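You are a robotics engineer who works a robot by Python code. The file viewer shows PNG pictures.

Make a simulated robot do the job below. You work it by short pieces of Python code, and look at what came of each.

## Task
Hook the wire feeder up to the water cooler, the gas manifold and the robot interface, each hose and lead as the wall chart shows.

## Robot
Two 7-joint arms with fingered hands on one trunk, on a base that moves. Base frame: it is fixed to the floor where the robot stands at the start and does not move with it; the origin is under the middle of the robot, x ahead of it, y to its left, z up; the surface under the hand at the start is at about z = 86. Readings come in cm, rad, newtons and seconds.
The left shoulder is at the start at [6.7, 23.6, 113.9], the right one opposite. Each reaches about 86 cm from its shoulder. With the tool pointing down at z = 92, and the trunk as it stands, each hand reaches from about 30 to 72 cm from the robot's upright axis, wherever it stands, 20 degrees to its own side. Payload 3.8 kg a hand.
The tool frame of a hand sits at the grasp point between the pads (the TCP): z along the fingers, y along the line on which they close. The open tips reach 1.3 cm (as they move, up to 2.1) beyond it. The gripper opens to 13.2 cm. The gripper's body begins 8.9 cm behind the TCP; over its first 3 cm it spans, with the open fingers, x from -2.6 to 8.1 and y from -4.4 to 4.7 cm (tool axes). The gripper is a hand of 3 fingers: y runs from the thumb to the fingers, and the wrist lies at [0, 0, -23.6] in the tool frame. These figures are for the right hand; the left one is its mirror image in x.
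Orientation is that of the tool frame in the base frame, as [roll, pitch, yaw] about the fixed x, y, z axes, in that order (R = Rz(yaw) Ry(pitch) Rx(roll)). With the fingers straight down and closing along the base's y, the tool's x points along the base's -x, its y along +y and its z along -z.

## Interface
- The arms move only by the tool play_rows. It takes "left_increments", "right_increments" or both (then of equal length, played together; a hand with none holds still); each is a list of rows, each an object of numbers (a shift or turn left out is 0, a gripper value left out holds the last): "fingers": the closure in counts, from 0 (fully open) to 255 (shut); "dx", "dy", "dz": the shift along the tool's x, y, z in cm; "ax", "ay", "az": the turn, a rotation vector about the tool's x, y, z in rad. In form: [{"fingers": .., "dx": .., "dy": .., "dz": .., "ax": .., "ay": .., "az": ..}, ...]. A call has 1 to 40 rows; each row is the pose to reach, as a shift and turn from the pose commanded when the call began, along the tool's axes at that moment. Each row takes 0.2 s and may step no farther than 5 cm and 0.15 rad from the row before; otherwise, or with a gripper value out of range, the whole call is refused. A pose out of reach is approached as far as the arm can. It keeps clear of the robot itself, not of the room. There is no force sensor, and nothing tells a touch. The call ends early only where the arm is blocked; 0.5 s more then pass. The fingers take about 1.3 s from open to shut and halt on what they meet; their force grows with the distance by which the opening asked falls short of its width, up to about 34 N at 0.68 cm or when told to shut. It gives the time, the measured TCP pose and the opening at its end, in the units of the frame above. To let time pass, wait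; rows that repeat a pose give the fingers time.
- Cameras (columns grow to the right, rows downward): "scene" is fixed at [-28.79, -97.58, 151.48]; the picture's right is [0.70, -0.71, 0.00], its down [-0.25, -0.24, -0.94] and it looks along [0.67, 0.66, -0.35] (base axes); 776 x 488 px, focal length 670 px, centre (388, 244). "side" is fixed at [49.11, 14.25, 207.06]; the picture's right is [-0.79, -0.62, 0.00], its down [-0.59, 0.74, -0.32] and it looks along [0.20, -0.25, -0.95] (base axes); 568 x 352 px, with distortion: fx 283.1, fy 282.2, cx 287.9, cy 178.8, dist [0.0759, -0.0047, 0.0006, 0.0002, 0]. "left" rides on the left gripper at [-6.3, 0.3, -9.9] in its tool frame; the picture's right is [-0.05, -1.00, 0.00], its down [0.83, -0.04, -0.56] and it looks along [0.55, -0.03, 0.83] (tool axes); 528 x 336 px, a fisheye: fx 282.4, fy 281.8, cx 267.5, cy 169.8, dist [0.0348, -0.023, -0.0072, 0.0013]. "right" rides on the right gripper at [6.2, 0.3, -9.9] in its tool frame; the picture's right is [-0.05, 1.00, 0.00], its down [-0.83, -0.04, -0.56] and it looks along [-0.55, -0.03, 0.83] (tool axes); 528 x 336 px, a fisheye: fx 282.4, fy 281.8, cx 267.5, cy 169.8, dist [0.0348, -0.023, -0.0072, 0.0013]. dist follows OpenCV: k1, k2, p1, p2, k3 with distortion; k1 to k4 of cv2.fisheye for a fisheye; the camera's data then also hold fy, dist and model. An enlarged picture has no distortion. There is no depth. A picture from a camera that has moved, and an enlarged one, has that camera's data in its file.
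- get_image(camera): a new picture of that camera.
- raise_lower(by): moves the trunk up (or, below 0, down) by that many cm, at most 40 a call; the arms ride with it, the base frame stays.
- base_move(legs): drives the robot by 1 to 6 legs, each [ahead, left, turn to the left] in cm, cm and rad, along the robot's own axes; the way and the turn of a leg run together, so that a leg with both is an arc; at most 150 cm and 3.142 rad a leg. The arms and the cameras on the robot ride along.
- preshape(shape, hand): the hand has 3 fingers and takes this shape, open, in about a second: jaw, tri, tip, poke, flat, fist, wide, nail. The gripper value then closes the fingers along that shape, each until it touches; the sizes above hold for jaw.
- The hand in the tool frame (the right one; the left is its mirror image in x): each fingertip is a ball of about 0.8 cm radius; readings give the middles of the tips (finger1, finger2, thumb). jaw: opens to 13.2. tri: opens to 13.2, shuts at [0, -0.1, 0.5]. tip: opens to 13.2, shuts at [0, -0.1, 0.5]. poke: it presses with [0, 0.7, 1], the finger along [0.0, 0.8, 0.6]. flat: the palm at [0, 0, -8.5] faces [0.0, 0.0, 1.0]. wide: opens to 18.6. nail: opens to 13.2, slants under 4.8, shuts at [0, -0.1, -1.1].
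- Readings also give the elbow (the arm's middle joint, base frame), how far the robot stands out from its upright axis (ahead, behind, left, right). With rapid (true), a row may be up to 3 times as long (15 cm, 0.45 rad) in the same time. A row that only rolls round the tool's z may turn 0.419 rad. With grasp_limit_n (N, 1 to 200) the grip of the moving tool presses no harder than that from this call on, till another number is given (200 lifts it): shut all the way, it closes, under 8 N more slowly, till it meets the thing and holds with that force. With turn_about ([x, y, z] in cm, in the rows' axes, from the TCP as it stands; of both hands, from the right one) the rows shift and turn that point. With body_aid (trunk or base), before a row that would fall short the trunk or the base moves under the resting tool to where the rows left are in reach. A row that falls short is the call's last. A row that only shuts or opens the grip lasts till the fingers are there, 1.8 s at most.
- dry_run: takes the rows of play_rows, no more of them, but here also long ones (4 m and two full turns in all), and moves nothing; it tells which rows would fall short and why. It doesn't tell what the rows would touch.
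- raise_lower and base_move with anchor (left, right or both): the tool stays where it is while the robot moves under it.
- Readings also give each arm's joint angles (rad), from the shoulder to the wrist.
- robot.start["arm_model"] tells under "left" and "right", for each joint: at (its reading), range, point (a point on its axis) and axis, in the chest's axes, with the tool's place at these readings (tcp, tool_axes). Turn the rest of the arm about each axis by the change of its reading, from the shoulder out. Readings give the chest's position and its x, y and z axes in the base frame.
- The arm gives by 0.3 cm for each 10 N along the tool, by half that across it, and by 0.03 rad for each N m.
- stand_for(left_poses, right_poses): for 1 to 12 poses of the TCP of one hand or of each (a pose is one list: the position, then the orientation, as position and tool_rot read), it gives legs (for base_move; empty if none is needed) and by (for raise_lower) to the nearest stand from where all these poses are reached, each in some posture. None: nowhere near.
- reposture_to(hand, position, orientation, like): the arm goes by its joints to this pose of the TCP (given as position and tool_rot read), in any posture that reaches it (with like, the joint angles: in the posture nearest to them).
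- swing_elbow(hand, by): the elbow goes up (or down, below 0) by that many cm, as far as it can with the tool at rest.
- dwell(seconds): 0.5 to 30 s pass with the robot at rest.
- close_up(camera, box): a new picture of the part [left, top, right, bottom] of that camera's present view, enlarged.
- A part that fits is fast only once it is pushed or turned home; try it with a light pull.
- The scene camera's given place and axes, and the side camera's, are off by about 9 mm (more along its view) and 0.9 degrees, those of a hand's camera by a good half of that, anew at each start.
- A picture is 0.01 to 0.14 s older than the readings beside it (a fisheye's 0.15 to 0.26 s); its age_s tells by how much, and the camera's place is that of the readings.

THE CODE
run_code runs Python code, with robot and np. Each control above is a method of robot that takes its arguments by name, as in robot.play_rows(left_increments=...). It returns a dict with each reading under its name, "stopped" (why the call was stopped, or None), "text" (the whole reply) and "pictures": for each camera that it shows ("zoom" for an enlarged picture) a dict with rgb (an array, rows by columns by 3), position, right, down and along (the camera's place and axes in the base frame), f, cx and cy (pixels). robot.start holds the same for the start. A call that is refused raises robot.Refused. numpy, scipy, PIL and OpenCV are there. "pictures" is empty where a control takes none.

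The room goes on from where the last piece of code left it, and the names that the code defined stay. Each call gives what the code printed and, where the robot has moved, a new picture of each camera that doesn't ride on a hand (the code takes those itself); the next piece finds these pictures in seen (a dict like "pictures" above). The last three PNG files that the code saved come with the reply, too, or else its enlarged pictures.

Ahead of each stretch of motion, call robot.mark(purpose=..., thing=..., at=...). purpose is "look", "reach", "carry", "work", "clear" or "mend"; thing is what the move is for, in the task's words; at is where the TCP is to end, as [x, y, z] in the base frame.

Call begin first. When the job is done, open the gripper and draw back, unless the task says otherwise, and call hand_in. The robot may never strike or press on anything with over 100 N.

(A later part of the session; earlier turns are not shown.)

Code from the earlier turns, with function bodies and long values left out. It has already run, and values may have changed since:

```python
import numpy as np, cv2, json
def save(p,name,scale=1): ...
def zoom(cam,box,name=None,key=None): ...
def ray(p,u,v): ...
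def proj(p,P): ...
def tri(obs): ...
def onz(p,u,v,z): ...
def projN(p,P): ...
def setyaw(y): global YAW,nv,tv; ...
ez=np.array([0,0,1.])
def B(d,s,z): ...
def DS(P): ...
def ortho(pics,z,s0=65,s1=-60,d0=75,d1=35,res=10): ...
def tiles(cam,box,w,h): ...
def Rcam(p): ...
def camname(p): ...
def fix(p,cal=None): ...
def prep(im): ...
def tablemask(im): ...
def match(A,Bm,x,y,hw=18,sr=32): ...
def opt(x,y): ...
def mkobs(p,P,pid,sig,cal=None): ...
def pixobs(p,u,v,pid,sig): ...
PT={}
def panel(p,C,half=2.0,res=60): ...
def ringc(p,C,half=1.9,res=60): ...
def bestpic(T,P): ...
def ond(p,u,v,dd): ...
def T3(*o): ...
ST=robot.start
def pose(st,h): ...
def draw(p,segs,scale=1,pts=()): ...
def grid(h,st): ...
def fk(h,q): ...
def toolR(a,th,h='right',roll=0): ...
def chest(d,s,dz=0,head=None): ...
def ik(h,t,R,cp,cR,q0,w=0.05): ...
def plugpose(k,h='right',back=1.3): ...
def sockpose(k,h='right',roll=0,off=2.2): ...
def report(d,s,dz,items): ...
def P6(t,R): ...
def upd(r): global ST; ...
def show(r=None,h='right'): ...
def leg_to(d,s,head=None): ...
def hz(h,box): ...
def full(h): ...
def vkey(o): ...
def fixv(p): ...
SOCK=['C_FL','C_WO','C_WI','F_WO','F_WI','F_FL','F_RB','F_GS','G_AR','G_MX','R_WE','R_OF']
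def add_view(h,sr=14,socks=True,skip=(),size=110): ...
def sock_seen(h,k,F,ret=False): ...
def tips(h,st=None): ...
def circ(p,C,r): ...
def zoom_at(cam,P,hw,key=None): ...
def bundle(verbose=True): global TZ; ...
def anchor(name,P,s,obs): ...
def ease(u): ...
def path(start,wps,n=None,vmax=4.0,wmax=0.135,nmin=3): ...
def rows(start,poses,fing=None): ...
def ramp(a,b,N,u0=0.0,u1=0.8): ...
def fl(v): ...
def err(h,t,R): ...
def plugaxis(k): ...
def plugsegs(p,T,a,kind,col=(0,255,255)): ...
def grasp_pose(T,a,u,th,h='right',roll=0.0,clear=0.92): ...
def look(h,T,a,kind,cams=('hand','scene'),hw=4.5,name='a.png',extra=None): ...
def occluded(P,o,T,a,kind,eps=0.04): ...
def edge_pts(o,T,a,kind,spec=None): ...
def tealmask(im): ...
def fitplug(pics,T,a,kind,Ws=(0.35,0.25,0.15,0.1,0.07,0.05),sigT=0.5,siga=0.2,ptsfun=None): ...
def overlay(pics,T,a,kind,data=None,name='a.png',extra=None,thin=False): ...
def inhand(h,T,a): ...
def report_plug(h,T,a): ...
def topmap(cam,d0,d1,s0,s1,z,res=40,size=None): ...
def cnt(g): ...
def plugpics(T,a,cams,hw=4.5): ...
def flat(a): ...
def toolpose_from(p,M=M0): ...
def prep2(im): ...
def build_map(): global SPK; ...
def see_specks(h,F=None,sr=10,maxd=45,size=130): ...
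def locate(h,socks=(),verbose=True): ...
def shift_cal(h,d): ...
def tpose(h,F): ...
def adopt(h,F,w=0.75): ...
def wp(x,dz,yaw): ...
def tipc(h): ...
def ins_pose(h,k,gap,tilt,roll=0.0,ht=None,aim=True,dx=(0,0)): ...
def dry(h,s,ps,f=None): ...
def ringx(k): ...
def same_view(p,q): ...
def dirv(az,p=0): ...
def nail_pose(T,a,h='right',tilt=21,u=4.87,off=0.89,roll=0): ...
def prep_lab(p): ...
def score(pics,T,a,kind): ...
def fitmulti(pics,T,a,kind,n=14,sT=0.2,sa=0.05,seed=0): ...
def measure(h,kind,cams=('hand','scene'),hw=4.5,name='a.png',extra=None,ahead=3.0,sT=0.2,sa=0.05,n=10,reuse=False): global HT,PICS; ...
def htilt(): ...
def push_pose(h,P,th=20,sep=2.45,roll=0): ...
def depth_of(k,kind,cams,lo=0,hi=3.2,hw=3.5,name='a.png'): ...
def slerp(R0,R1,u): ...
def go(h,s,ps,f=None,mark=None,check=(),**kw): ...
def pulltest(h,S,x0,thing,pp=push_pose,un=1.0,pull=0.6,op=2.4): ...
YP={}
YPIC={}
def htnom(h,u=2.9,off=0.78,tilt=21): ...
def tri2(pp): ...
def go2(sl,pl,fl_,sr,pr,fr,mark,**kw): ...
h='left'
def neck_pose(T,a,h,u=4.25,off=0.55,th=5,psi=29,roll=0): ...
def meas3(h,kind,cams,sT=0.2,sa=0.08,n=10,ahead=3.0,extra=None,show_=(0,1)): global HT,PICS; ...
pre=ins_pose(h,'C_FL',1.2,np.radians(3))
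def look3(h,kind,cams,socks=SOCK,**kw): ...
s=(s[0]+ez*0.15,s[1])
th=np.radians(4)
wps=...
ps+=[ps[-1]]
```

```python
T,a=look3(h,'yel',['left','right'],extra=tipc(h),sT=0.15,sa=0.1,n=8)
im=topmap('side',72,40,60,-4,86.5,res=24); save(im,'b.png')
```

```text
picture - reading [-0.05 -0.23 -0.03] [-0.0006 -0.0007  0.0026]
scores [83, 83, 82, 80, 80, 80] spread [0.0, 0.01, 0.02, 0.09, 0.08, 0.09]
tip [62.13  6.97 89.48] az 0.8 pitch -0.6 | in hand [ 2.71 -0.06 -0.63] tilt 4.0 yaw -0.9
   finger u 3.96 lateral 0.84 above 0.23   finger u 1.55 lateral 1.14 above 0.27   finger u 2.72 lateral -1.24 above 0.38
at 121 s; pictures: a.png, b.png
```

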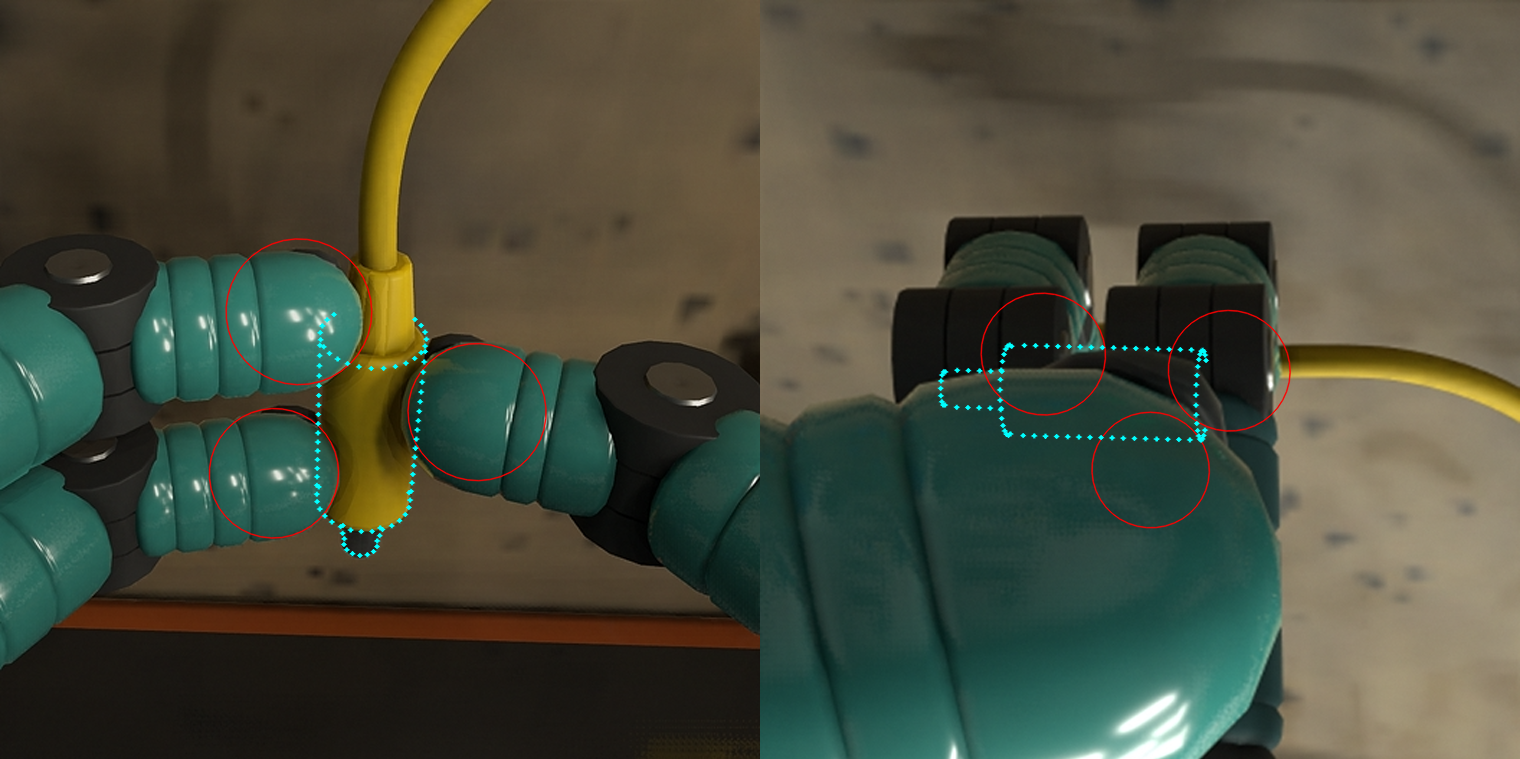

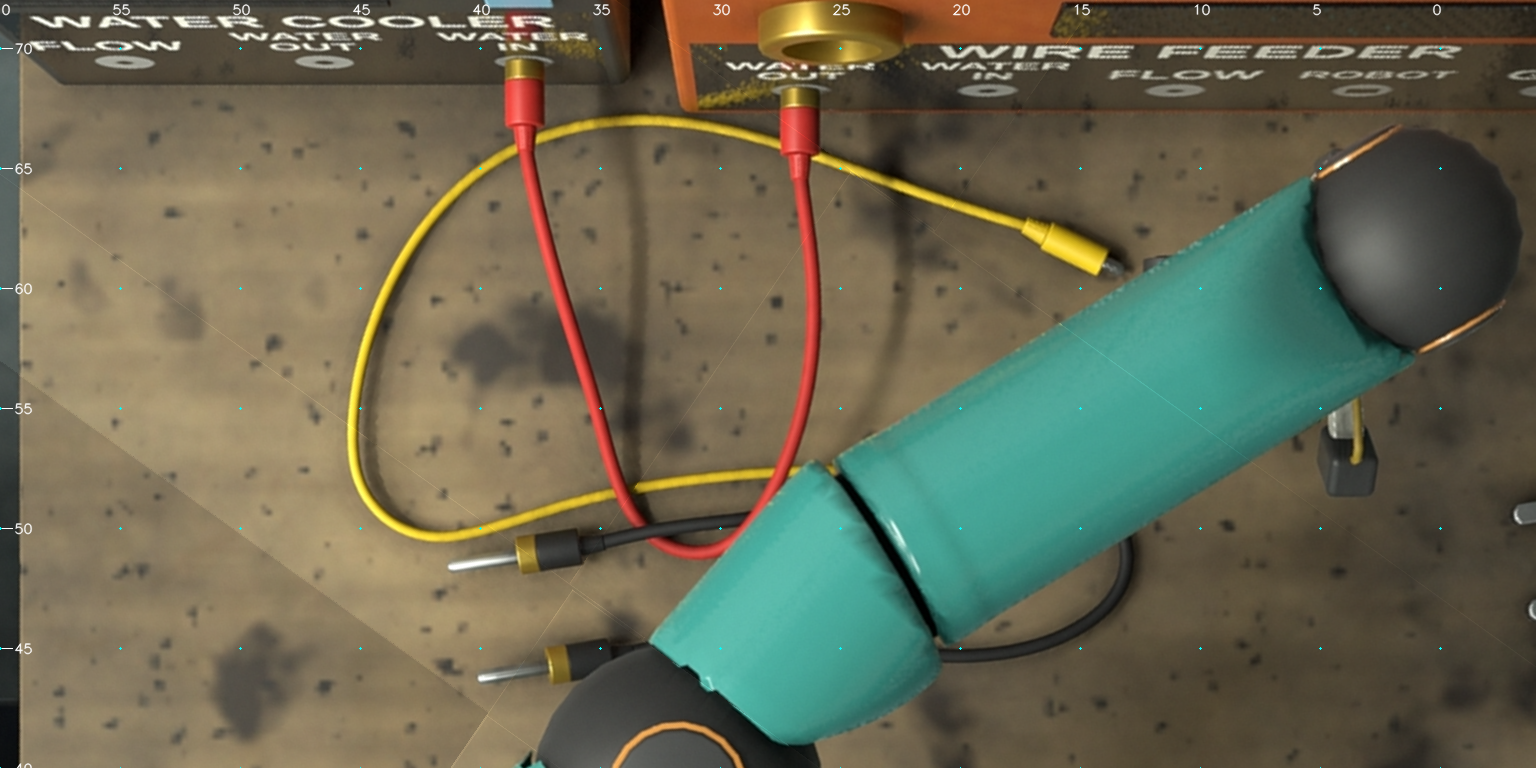

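```python
HT=(np.array([2.9,-0.15,-0.52]),np.array([np.cos(0.05),-0.01,np.sin(0.05)]))
s=pose(ST,h); R0=toolR(nv,np.radians(4),h)
wps=[(B(59.7,10,92.5),R0),(B(60,19,95.5),R0),(B(60,32,96),R0)]
ps=path(s,wps,vmax=2.2); ps+=[ps[-1]]
print(len(ps))
r=go(h,s,ps,None,mark=('carry','yellow lead, first plug, to water cooler FLOW',pre[0]))
```

```text
18
t=124.5 left stopped: None DS [59.81 32.12 95.97] gap 0.55 q [ 1.88  0.75 -1.23  1.6  -1.56  1.62  2.83] elbow [ 46.  60. 117.] tips [[-1.21, 0.84, -1.13], [1.2, 1.1, -1.0], [0.01, -1.26, -1.19]]
([-0.19, 0.12, -0.03], [0.0006, -0.0062, -0.0019])
at 125 s; pictures: scene, side
```

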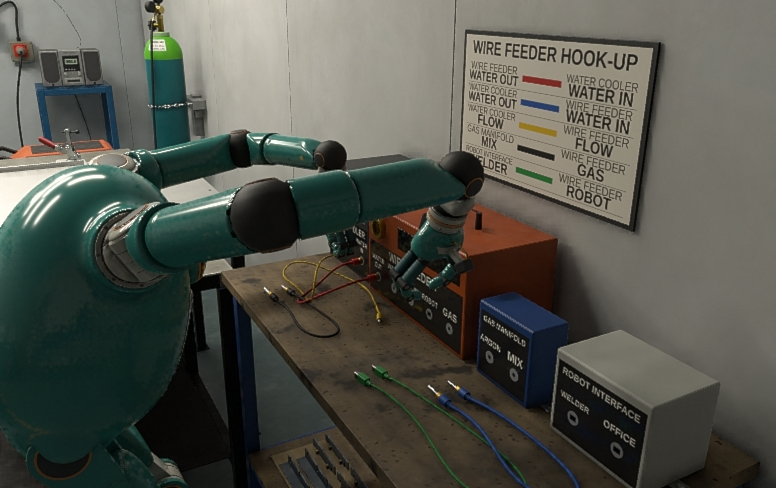

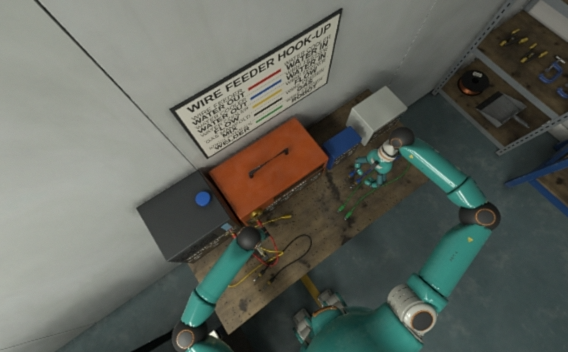

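```python
t,R=pose(ST,h)
save(zoom_at('scene',B(56,28,89),20),'b.png',1.5); save(robot.get_image(camera='left')['pictures']['left'],'c.png',2)
T,a=look3(h,'yel',['left','side'],extra=tipc(h),sT=0.15,sa=0.1,n=8)
```

```text
picture - reading [ 0.04 -0.32 -0.09] [ 0.0006 -0.0014  0.0017]
scores [71, 71, 71, 70, 70, 69] spread [0.0, 0.06, 0.05, 0.18, 0.3, 0.05]
tip [62.66 31.93 96.64] az 0.4 pitch 3.1 | in hand [ 2.87 -0.06 -0.52] tilt 1.3 yaw -0.6
   finger u 4.10 lateral 0.86 above 0.52   finger u 1.69 lateral 1.14 above 0.44   finger u 2.86 lateral -1.23 above 0.61
at 125 s; pictures: b.png, c.png, a.png
```

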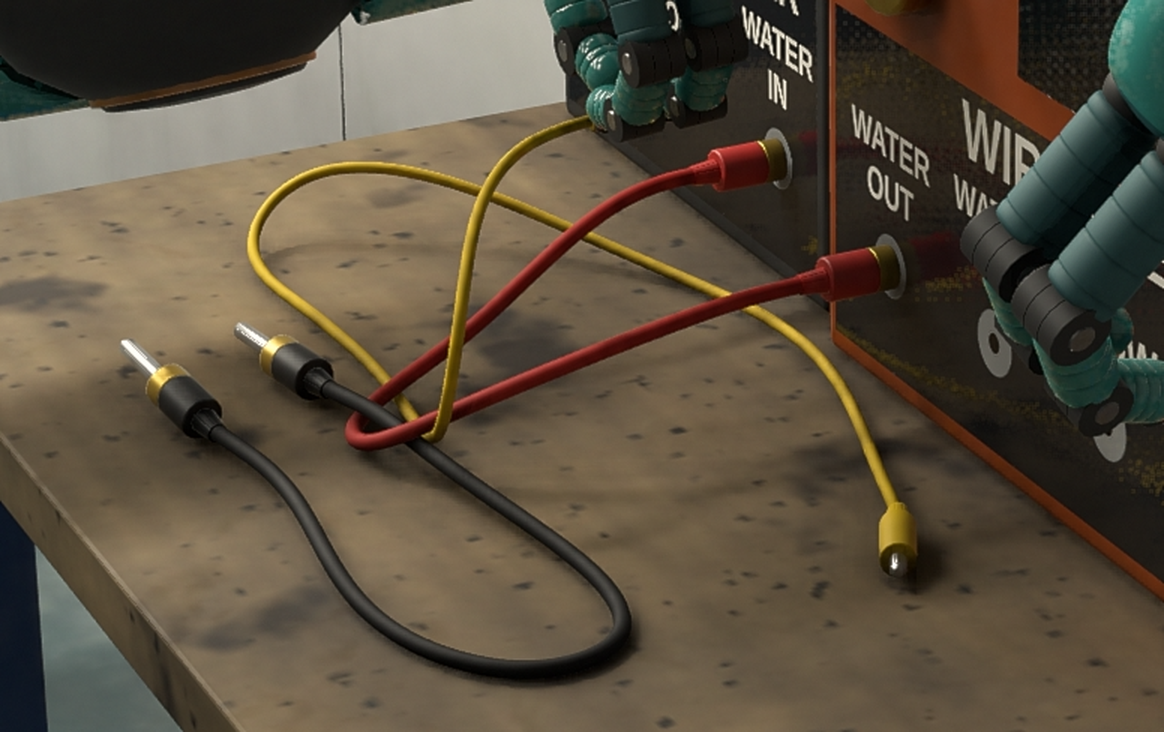

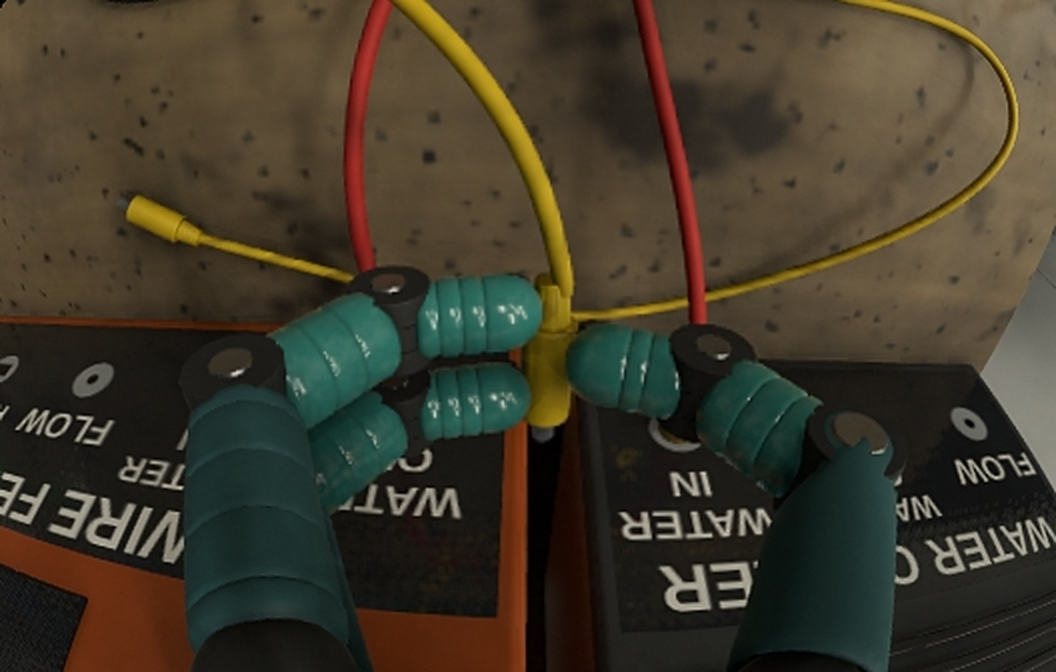

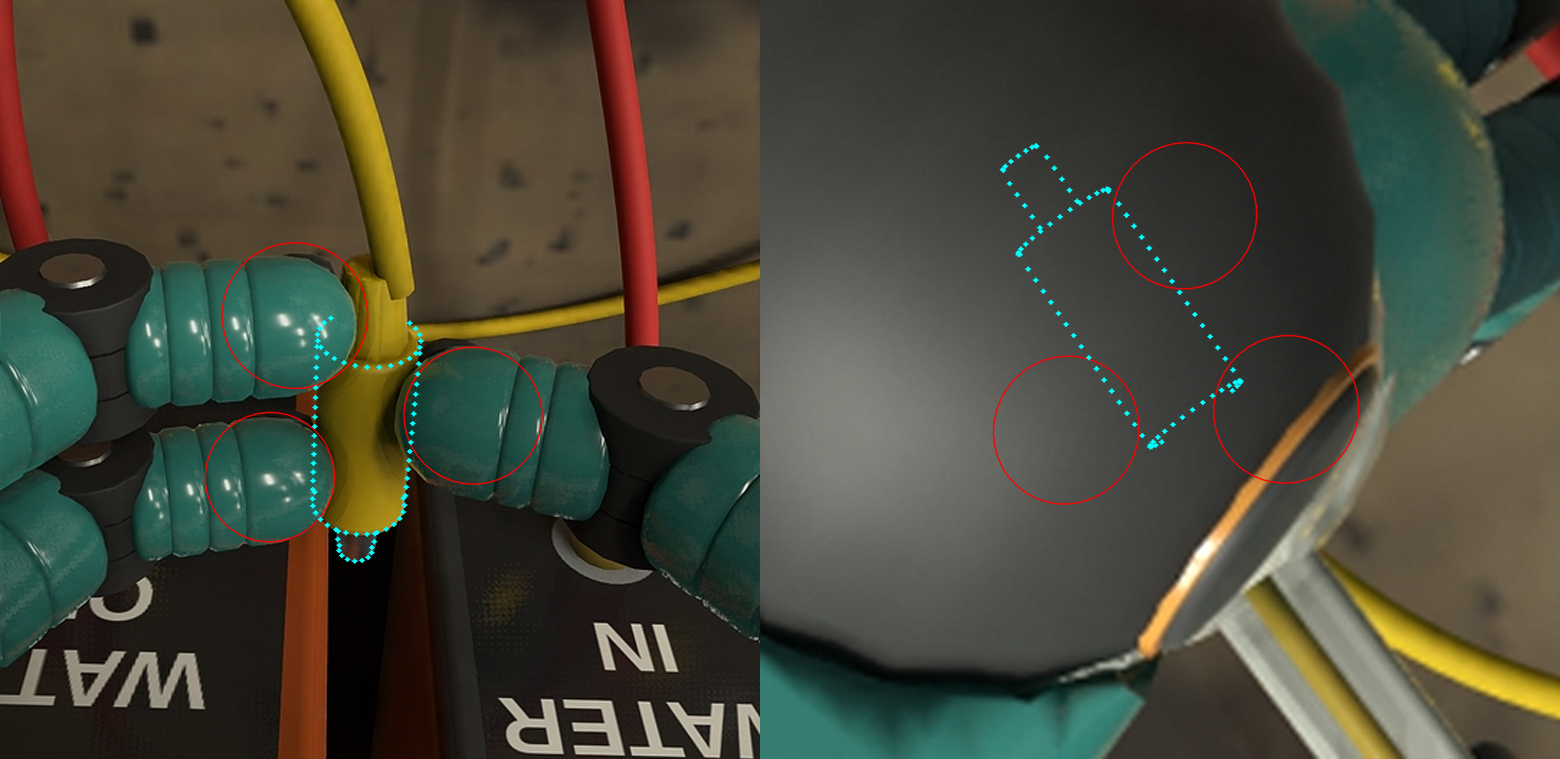

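```python
HT=(np.array([2.9,-0.08,-0.5]),np.array([np.cos(0.035),-0.01,np.sin(0.035)]))
s=pose(ST,h); s=(s[0]+tv*0.2,s[1]); pre=ins_pose(h,'C_FL',1.0,np.radians(5))
ps=path(s,[(B(61,44,95.5),pre[1]),(pre[0]-nv*1.5+ez*0.8-tv*0.3,pre[1]),pre],vmax=2.0); ps+=[ps[-1]]
print(len(ps))
r=go(h,s,ps,None,mark=('carry','yellow lead, first plug, to water cooler FLOW'),check=[ins_pose(h,'C_FL',-1.5,np.radians(5))])
```

```text
18
t=128.2 left stopped: None DS [64.49 53.99 90.32] gap 0.01 q [ 1.62  1.17 -1.19  1.59 -1.6   1.48  2.35] elbow [ 39.  73. 115.] tips [[-1.2, 0.4, -1.16], [1.26, 0.44, -1.13], [-0.02, -0.56, -1.16]]
([-0.09, 0.24, 0.14], [-0.0026, 0.0043, 0.0099])
at 128 s; pictures: scene, side
```

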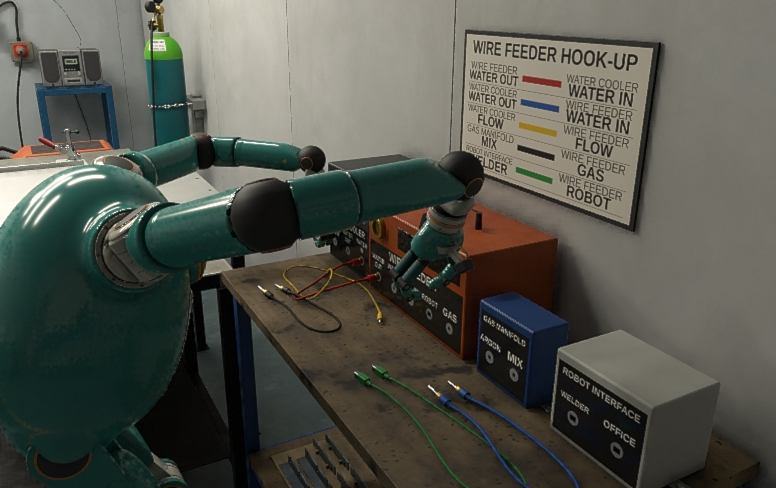

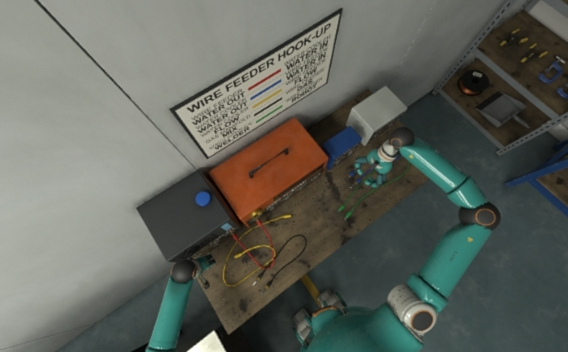

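```python
save(zoom_at('scene',B(56,34,89),22),'b.png',1.5); save(robot.get_image(camera='left')['pictures']['left'],'c.png',2)
T,a=look3(h,'yel',['left','scene'],extra=ringx('C_FL'),sT=0.15,sa=0.1,n=8); print(DS(T)-DS(PT['C_FL']))
```

```text
picture - reading [-0.18 -0.12  0.06] [-0.0003 -0.0004 -0.0009]
scores [40, 40, 39, 38, 36, 35] spread [0.0, 0.47, 0.42, 0.81, 0.4, 1.4]
tip [67.23 54.32 90.19] az 0.8 pitch -3.2 | in hand [ 2.85 -0.42  0.41] tilt 8.0 yaw -0.8
   finger u 4.24 lateral 0.75 above 0.99   finger u 1.80 lateral 0.83 above 1.29   finger u 3.06 lateral -0.19 above 1.15
[-1.20210085  0.51161972 -0.79716406]
at 128 s; pictures: b.png, c.png, a.png
```

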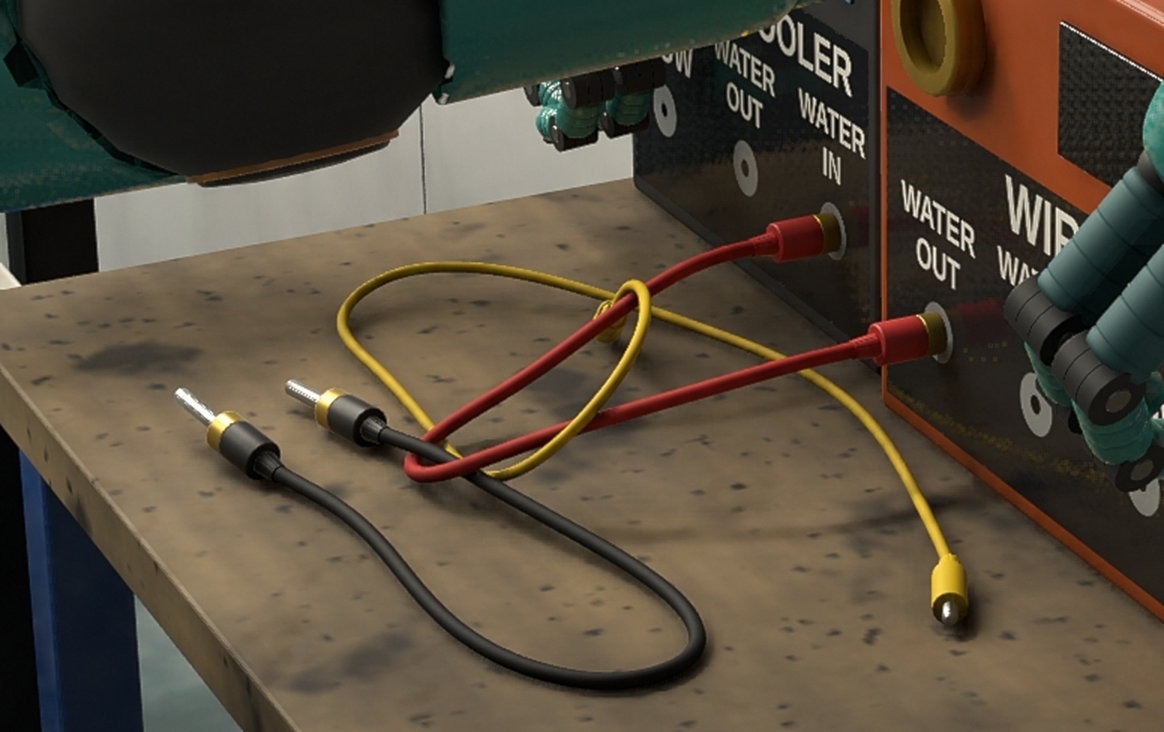

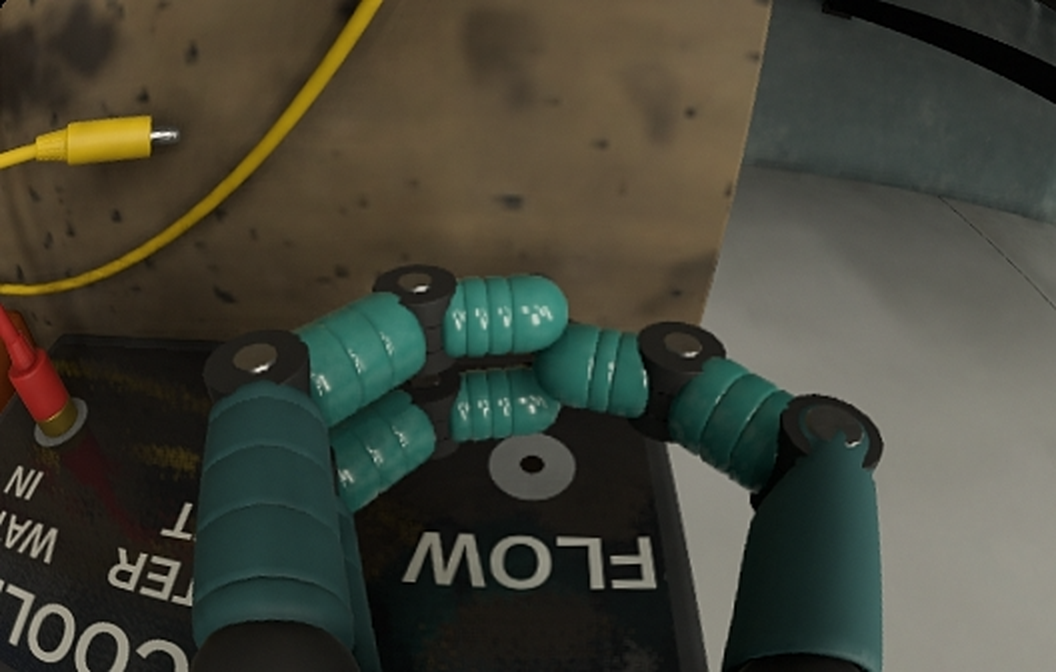

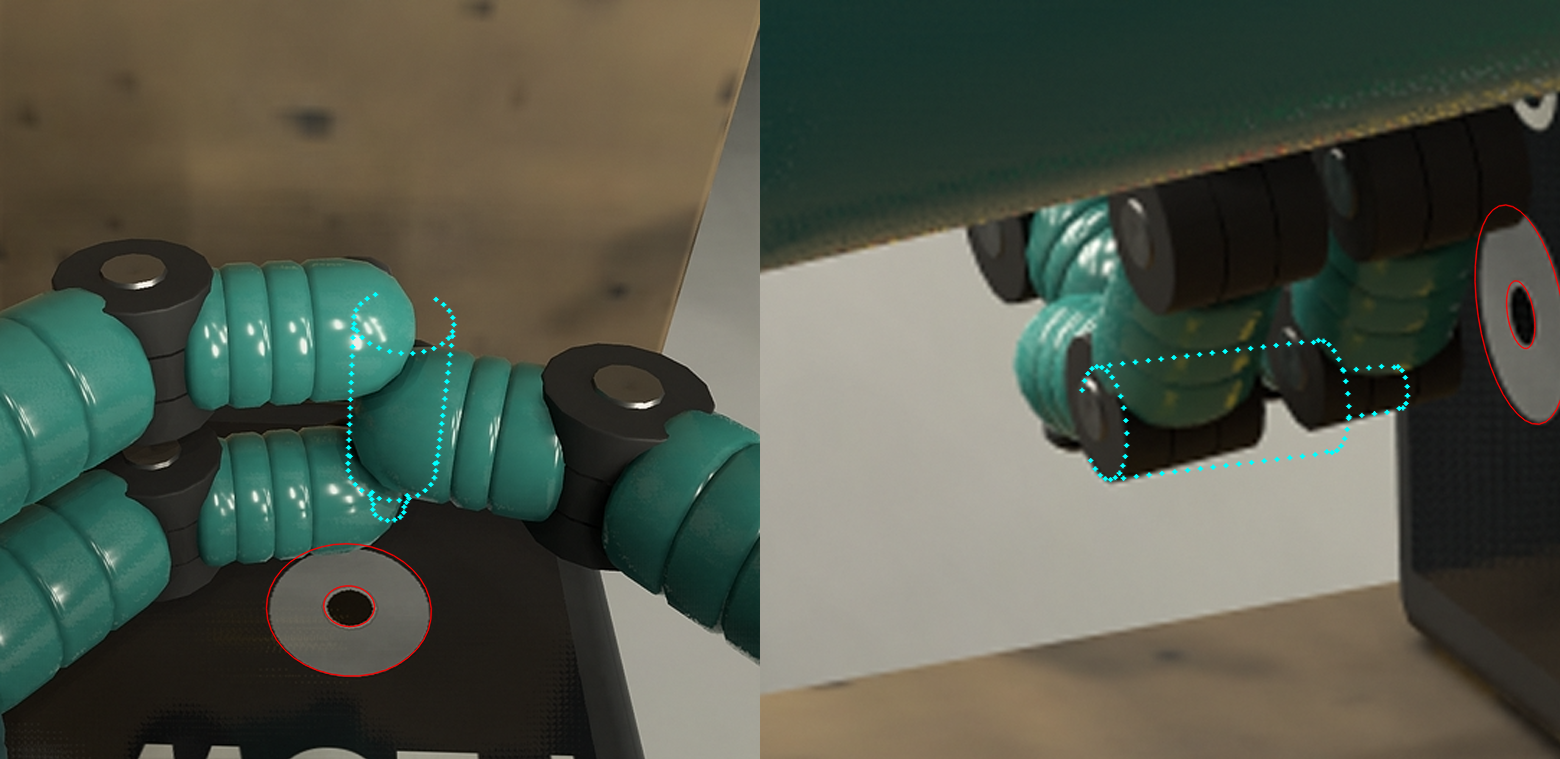

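```python
im=topmap('side',72,37,60,2,86.5,res=26); save(im,'b.png')
save(zoom_at('left',B(58,40,88),10),'c.png',1.6)
save(zoom_at('scene',B(56,35,88),11),'a.png',1.6)
```

```text
at 128 s; pictures: b.png, c.png, a.png
```

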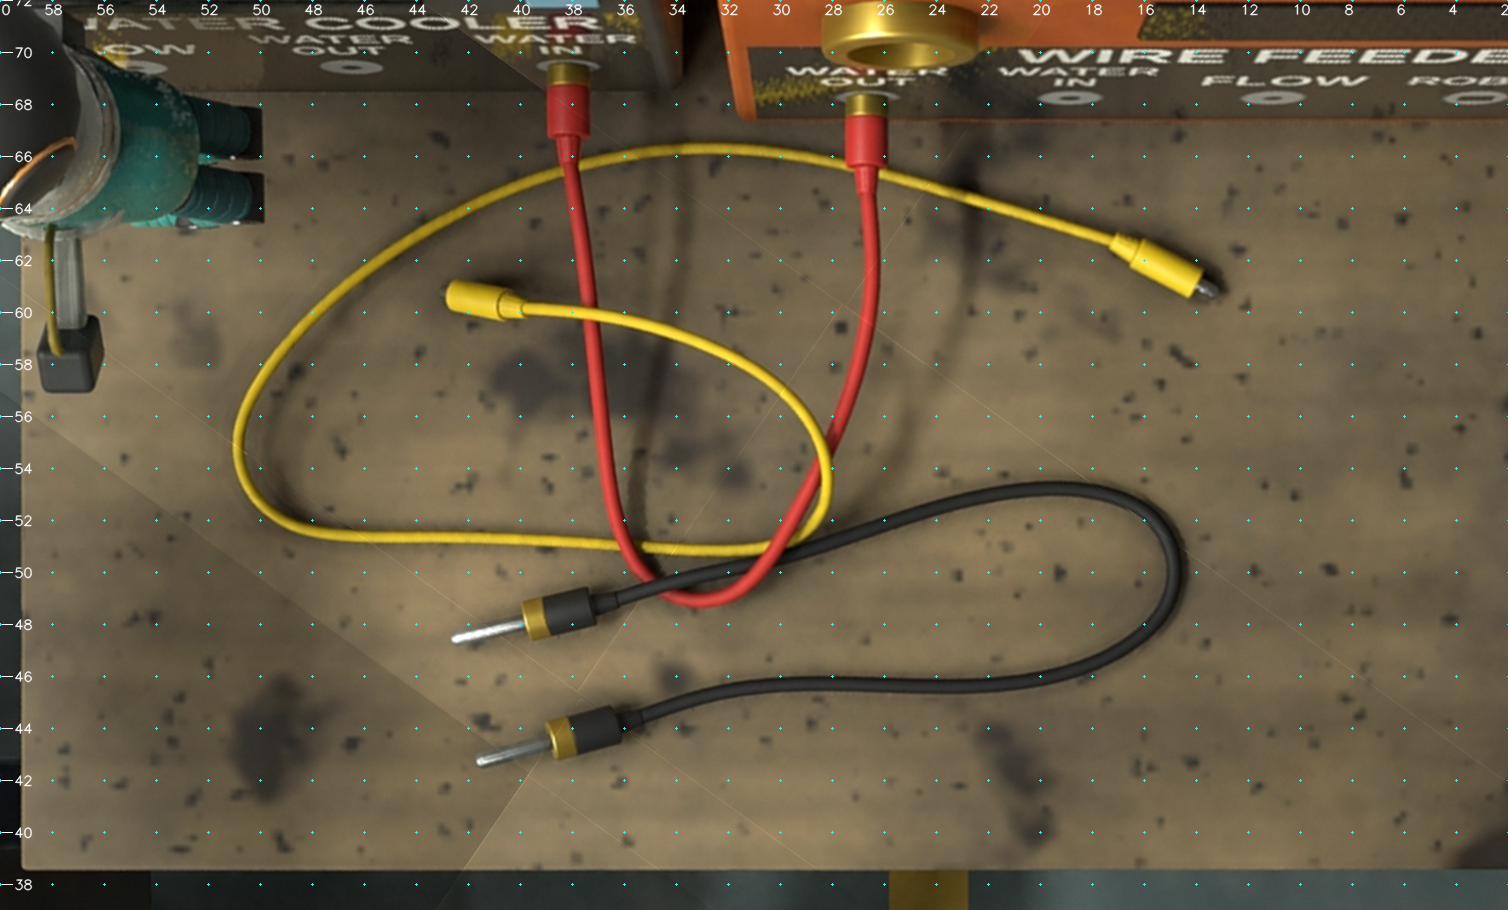

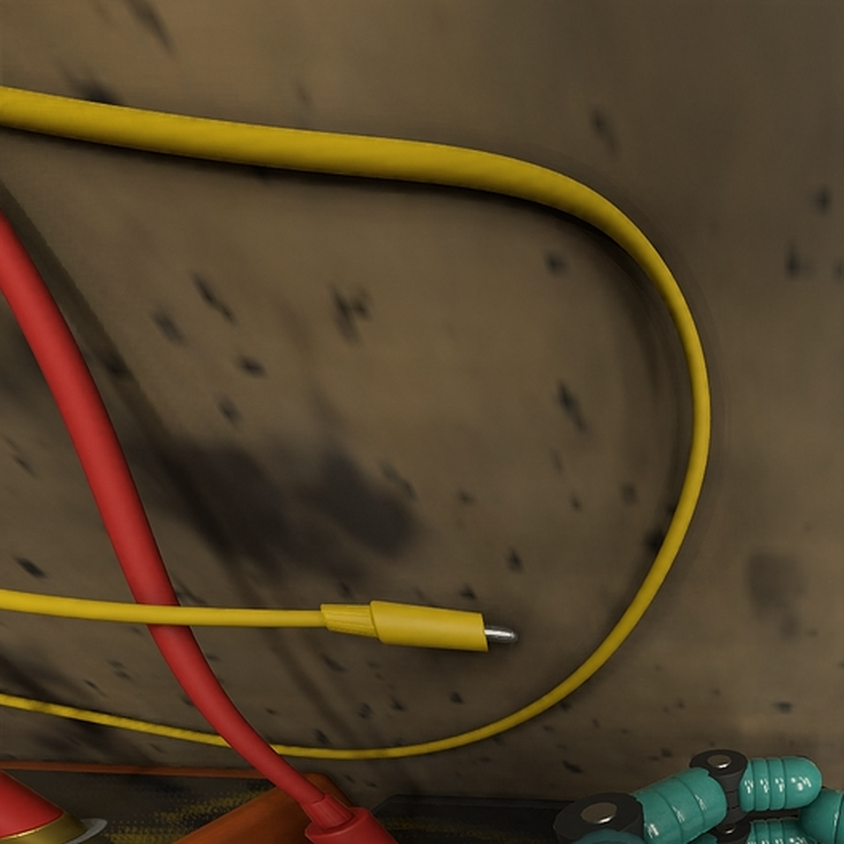

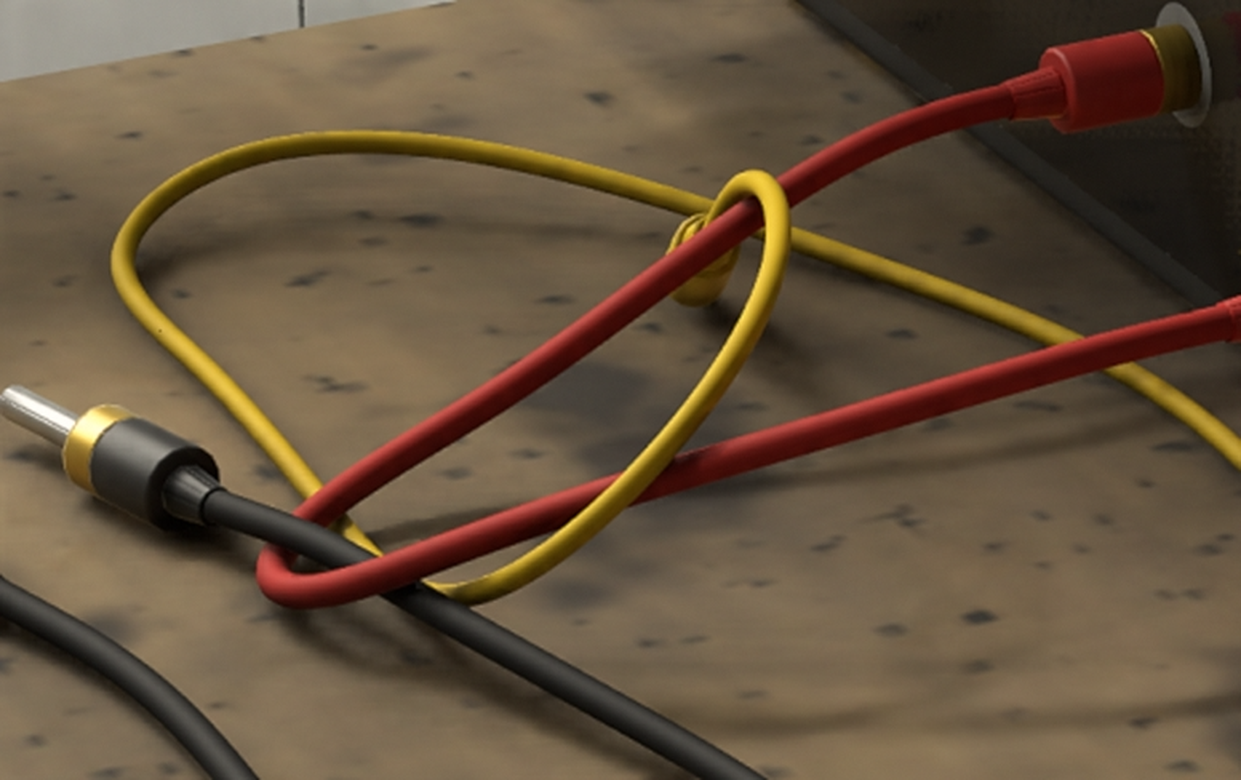

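```python
locate('left',socks=SOCK)
a0=dirv(84,-33); T0=B(60.6,43.6,86.3); pics=[zoom_at('left',T0-a0*2.2,4),zoom_at('side',T0-a0*2,7)]; YPIC['y1']=pics
T,a=fitmulti(pics,T0,a0,'yel',14,0.3,0.08); YP['y1']=(T,a); v=DS(a); print(DS(T).round(2),np.degrees(np.arctan2(v[1],v[0])).round(1),np.degrees(np.arcsin(v[2])).round(1))
overlay(pics,T,a,'yel')
for th in (15,20,25,30):
    ht=htnom('right',2.9,0.1,th); t,R=ins_pose('right','C_FL',-1.4,np.radians(th),ht=ht)
    for bd,bs in ((9,28),(9,33)):
        q,e,m,el=ik('right',t,R,*chest(bd,bs),np.array([2.2,0,-1.8,0.6,-1.3,1.1,2.6])); print(th,bd,bs,q.round(2),'e %.2f'%e)
    print(robot.stand_for(right_poses=[P6(t,R)])['text'][:200])
```

```text
located left specks 15 socks 0 inliers 15 med 0.95 corr [-0.1745, -0.1188, -0.1671, 0.0007, 0.001, 0.0002]
scores [213, 211, 210, 210, 210, 210] spread [0.0, 0.13, 0.13, 0.12, 0.11, 0.11]
[60.83 43.21 86.18] 74.8 -32.3
15 9 28 [ 2.11 -0.31 -1.57  0.19 -1.46  1.22  2.52] e 3.22
15 9 33 [ 2.1  -0.26 -1.59  0.19 -1.44  1.3   2.47] e 0.85
legs: [[7.5, 7.5, 0.0], [0.0, 0.0, 0.262]]
by: -10.0
20 9 28 [ 2.12 -0.33 -1.59  0.19 -1.52  1.2   2.56] e 2.42
20 9 33 [ 2.1  -0.26 -1.56  0.24 -1.55  1.28  2.53] e 0.01
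legs: [[7.5, 7.5, 0.0], [0.0, 0.0, 0.262]]
by: 0.0
25 9 28 [ 2.11 -0.35 -1.59  0.19 -1.6   1.18  2.61] e 1.67
25 9 33 [ 2.03 -0.12 -1.4   0.59 -1.88  1.31  2.76] e 0.00
legs: [[7.5, 7.5, 0.0], [0.0, 0.0, 0.262]]
by: 0.0
30 9 28 [ 2.11 -0.38 -1.59  0.19 -1.7   1.16  2.66] e 0.97
30 9 33 [ 1.93 -0.09 -1.21  0.74 -2.21  1.39  2.84] e 0.00
legs: [[7.5, 7.5, 0.0], [0.0, 0.0, 0.262]]
by: 0.0
at 128 s; pictures: scene, side, a.png
```

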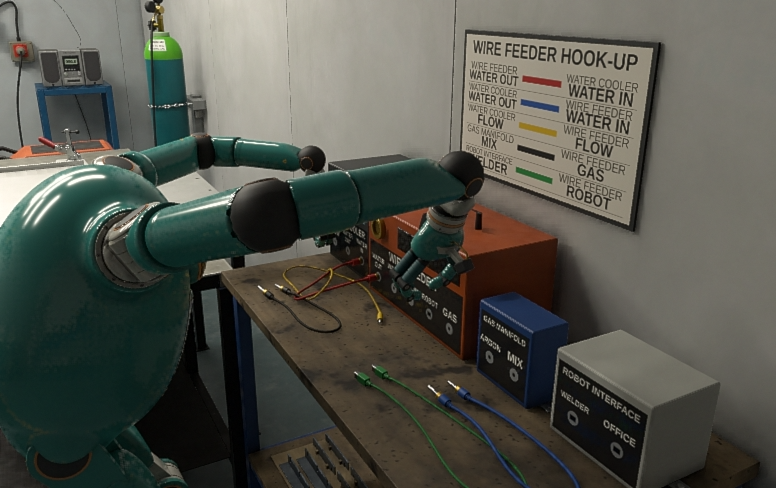

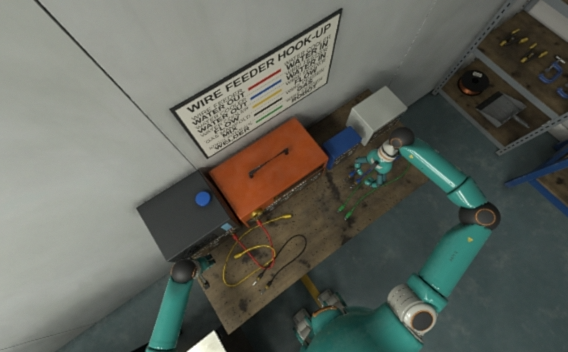

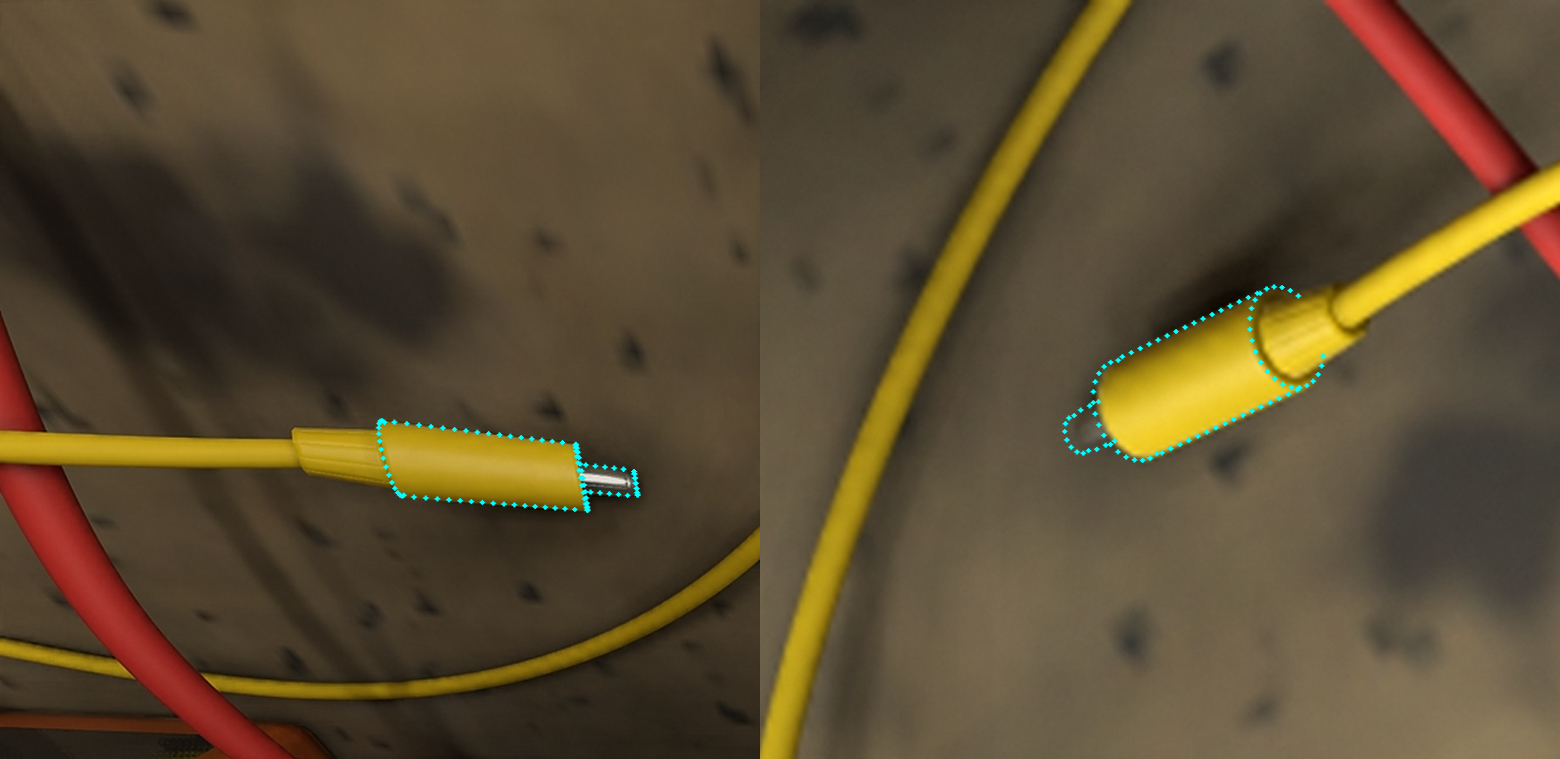

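```python
h='right'; T,a=YP['y1']
ag=dirv(81,-32); Tg=T-a*2.9+ag*2.9
VG=dict(tilt=20,u=2.9,off=0.1)
tg,Rg=nail_pose(Tg,ag,h,**VG); hv=(tg+ez*2.6,Rg)
sr=pose(ST,'right'); sl=pose(ST,'left')
pr=path(sr,[(B(56,20,102),slerp(sr[1],Rg,0.65)),(tg+ez*7-nv*0.5,Rg),hv],vmax=4.2); pr+=[pr[-1]]
L=lambda az,th:toolR(dirv(az,0),np.radians(th),'left')
pl=path(sl,[(B(62.5,57,92),L(-12,6)),(B(62.5,64,93),L(-55,11)),(B(65,70,93.5),L(-90,15))],vmax=3)
print(len(pr),len(pl))
ht=htnom(h,2.9,0.1,20)
r=go2(sl,pl,ramp(250,cnt(2.0),len(pl),0,0.8),sr,pr,ramp(cnt(2.4),cnt(1.95),len(pr),0,0.5),('mend','yellow lead, first plug: take it up again',hv[0]),grasp_limit_n=25)
s=pose(ST,h)
print(robot.dry_run(right_increments=rows(s,[(tg,Rg),(tg+ez*10,Rg),(B(53,18,104),toolR(dirv(50,0),0.35,h)),(B(58,40,102),toolR(dirv(10,0),0.35,h,0.2)),ins_pose(h,'C_FL',1,0.35,0.35,ht=ht),ins_pose(h,'C_FL',-1.6,0.35,0.35,ht=ht)]))['text'])
```

```text
23 16
t=133.0 left stopped: None DS [65.25 69.93 93.58] gap 1.83 q [ 1.49  1.32 -1.03  1.1  -1.3   1.58  0.13] elbow [ 35.  77. 115.] tips [[-1.23, 1.82, -0.95], [1.26, 1.77, -0.99], [-0.03, -1.94, -1.19]]
([0.25, -0.07, 0.08], [0.0018, -0.0073, -0.0022])
t=133.0 right stopped: None DS [60.11 40.85 89.24] gap 2.23 q [ 2.18 -0.11 -1.99  0.47 -0.9   1.54  1.07] elbow [ 41.  24. 117.] tips [[1.16, 1.8, -1.04], [-1.19, 1.9, -1.09], [0.09, -1.9, -1.26]]
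([0.02, 0.16, -0.07], [-0.0015, 0.0008, 0.0048])
every row is in reach
right fingertips at the last pose, as now bent (base frame): [[79.0, 35.1, 91.2], [81.1, 34.2, 92.0], [79.0, 31.1, 90.3]]
at 133 s; pictures: scene, side
```

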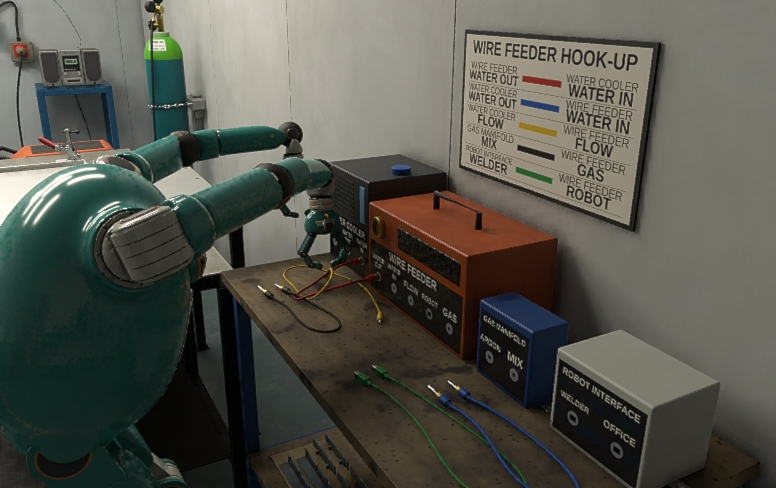

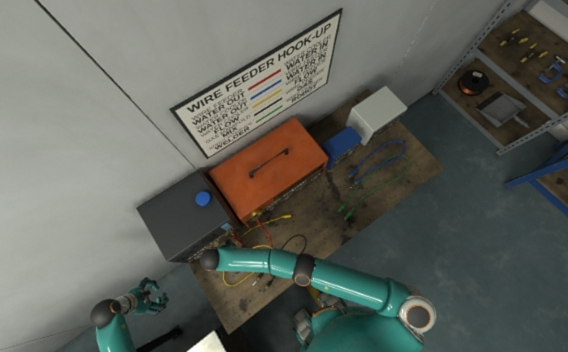

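```python
F=locate(h,socks=SOCK[0:4]); adopt(h,F); HT=inhand(h,*YP['y1'])
T,a=look3(h,'yel',['right','left','scene'],extra=tipc(h),sT=0.1,sa=0.04,n=6)
```

```text
located right specks 30 socks 0 inliers 25 med 0.52 corr [0.0457, 0.0704, -0.0731, -0.001, 0.0014, 0.0009]
picture - reading [-0.06 -0.06 -0.01] [ 0.0025 -0.0007  0.0017]
picture - reading [-0.01 -0.02  0.  ] [ 0.0022 -0.0006  0.0016]
scores [278, 278, 278, 278, 278, 278] spread [0.0, 0.0, 0.0, 0.0, 0.0, 0.0]
tip [60.86 43.14 86.1 ] az 73.9 pitch -34.0 | in hand [-3.05 -0.44  2.56] tilt 22.2 yaw -6.1
   finger u 5.47 lateral 1.66 above 1.55   finger u 3.33 lateral 1.98 above 2.40   finger u 4.17 lateral -1.91 above 2.26
at 133 s; pictures: a.png
```

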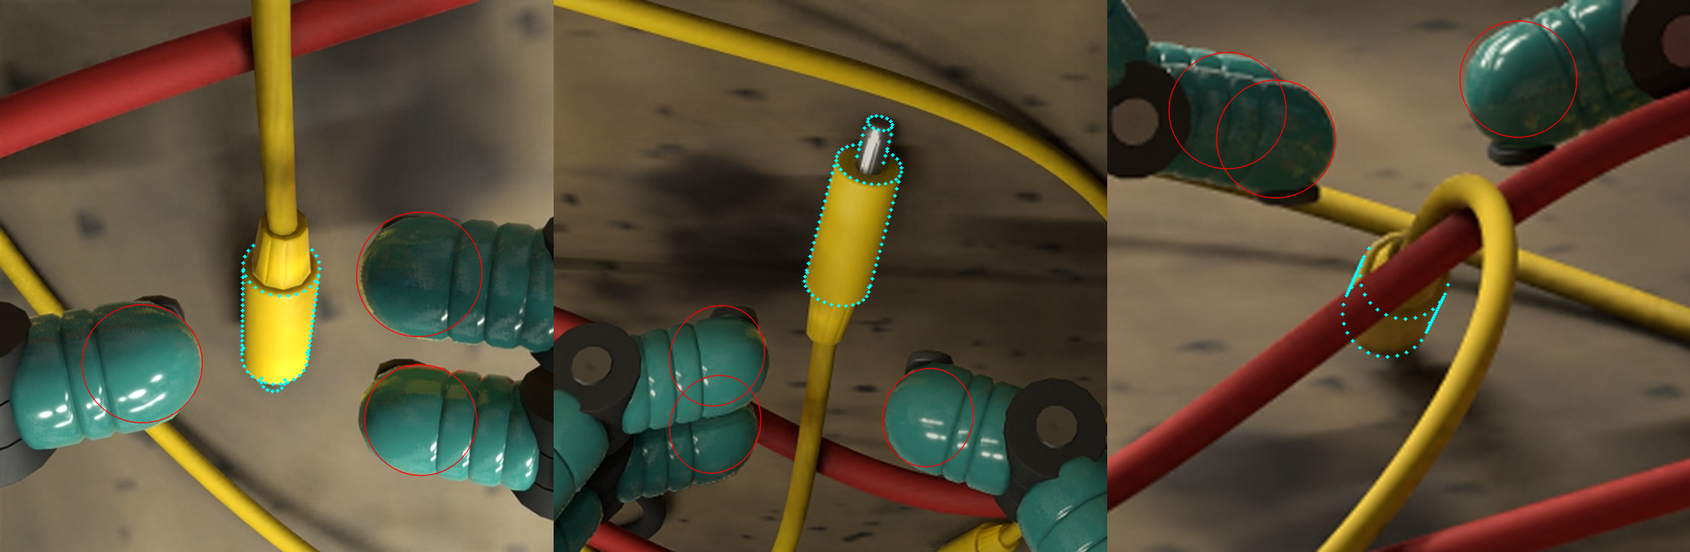

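```python
ag=dirv(80,-33); Tg=T-a*2.9+ag*2.9
tg,Rg=nail_pose(Tg,ag,h,tilt=20,u=2.9,off=0.05); s=pose(ST,h)
ps=path(s,[(tg,Rg)],n=5)+[(tg,Rg),(tg,Rg)]
r=go(h,s,ps,[None]*6+[255],mark=('reach','yellow lead, first plug'),grasp_limit_n=5)
HT=inhand(h,T,a)
```

```text
t=135.7 right stopped: None DS [60.23 40.61 86.55] gap 0.7 q [ 2.13 -0.17 -2.05  0.38 -0.89  1.54  1.06] elbow [ 40.  25. 114.] tips [[1.19, 1.01, -1.03], [-1.18, 1.1, -1.2], [0.04, -1.31, -1.12]]
([0.16, -0.01, -0.11], [-0.0035, -0.0019, -0.0])
at 136 s; pictures: scene, side
```

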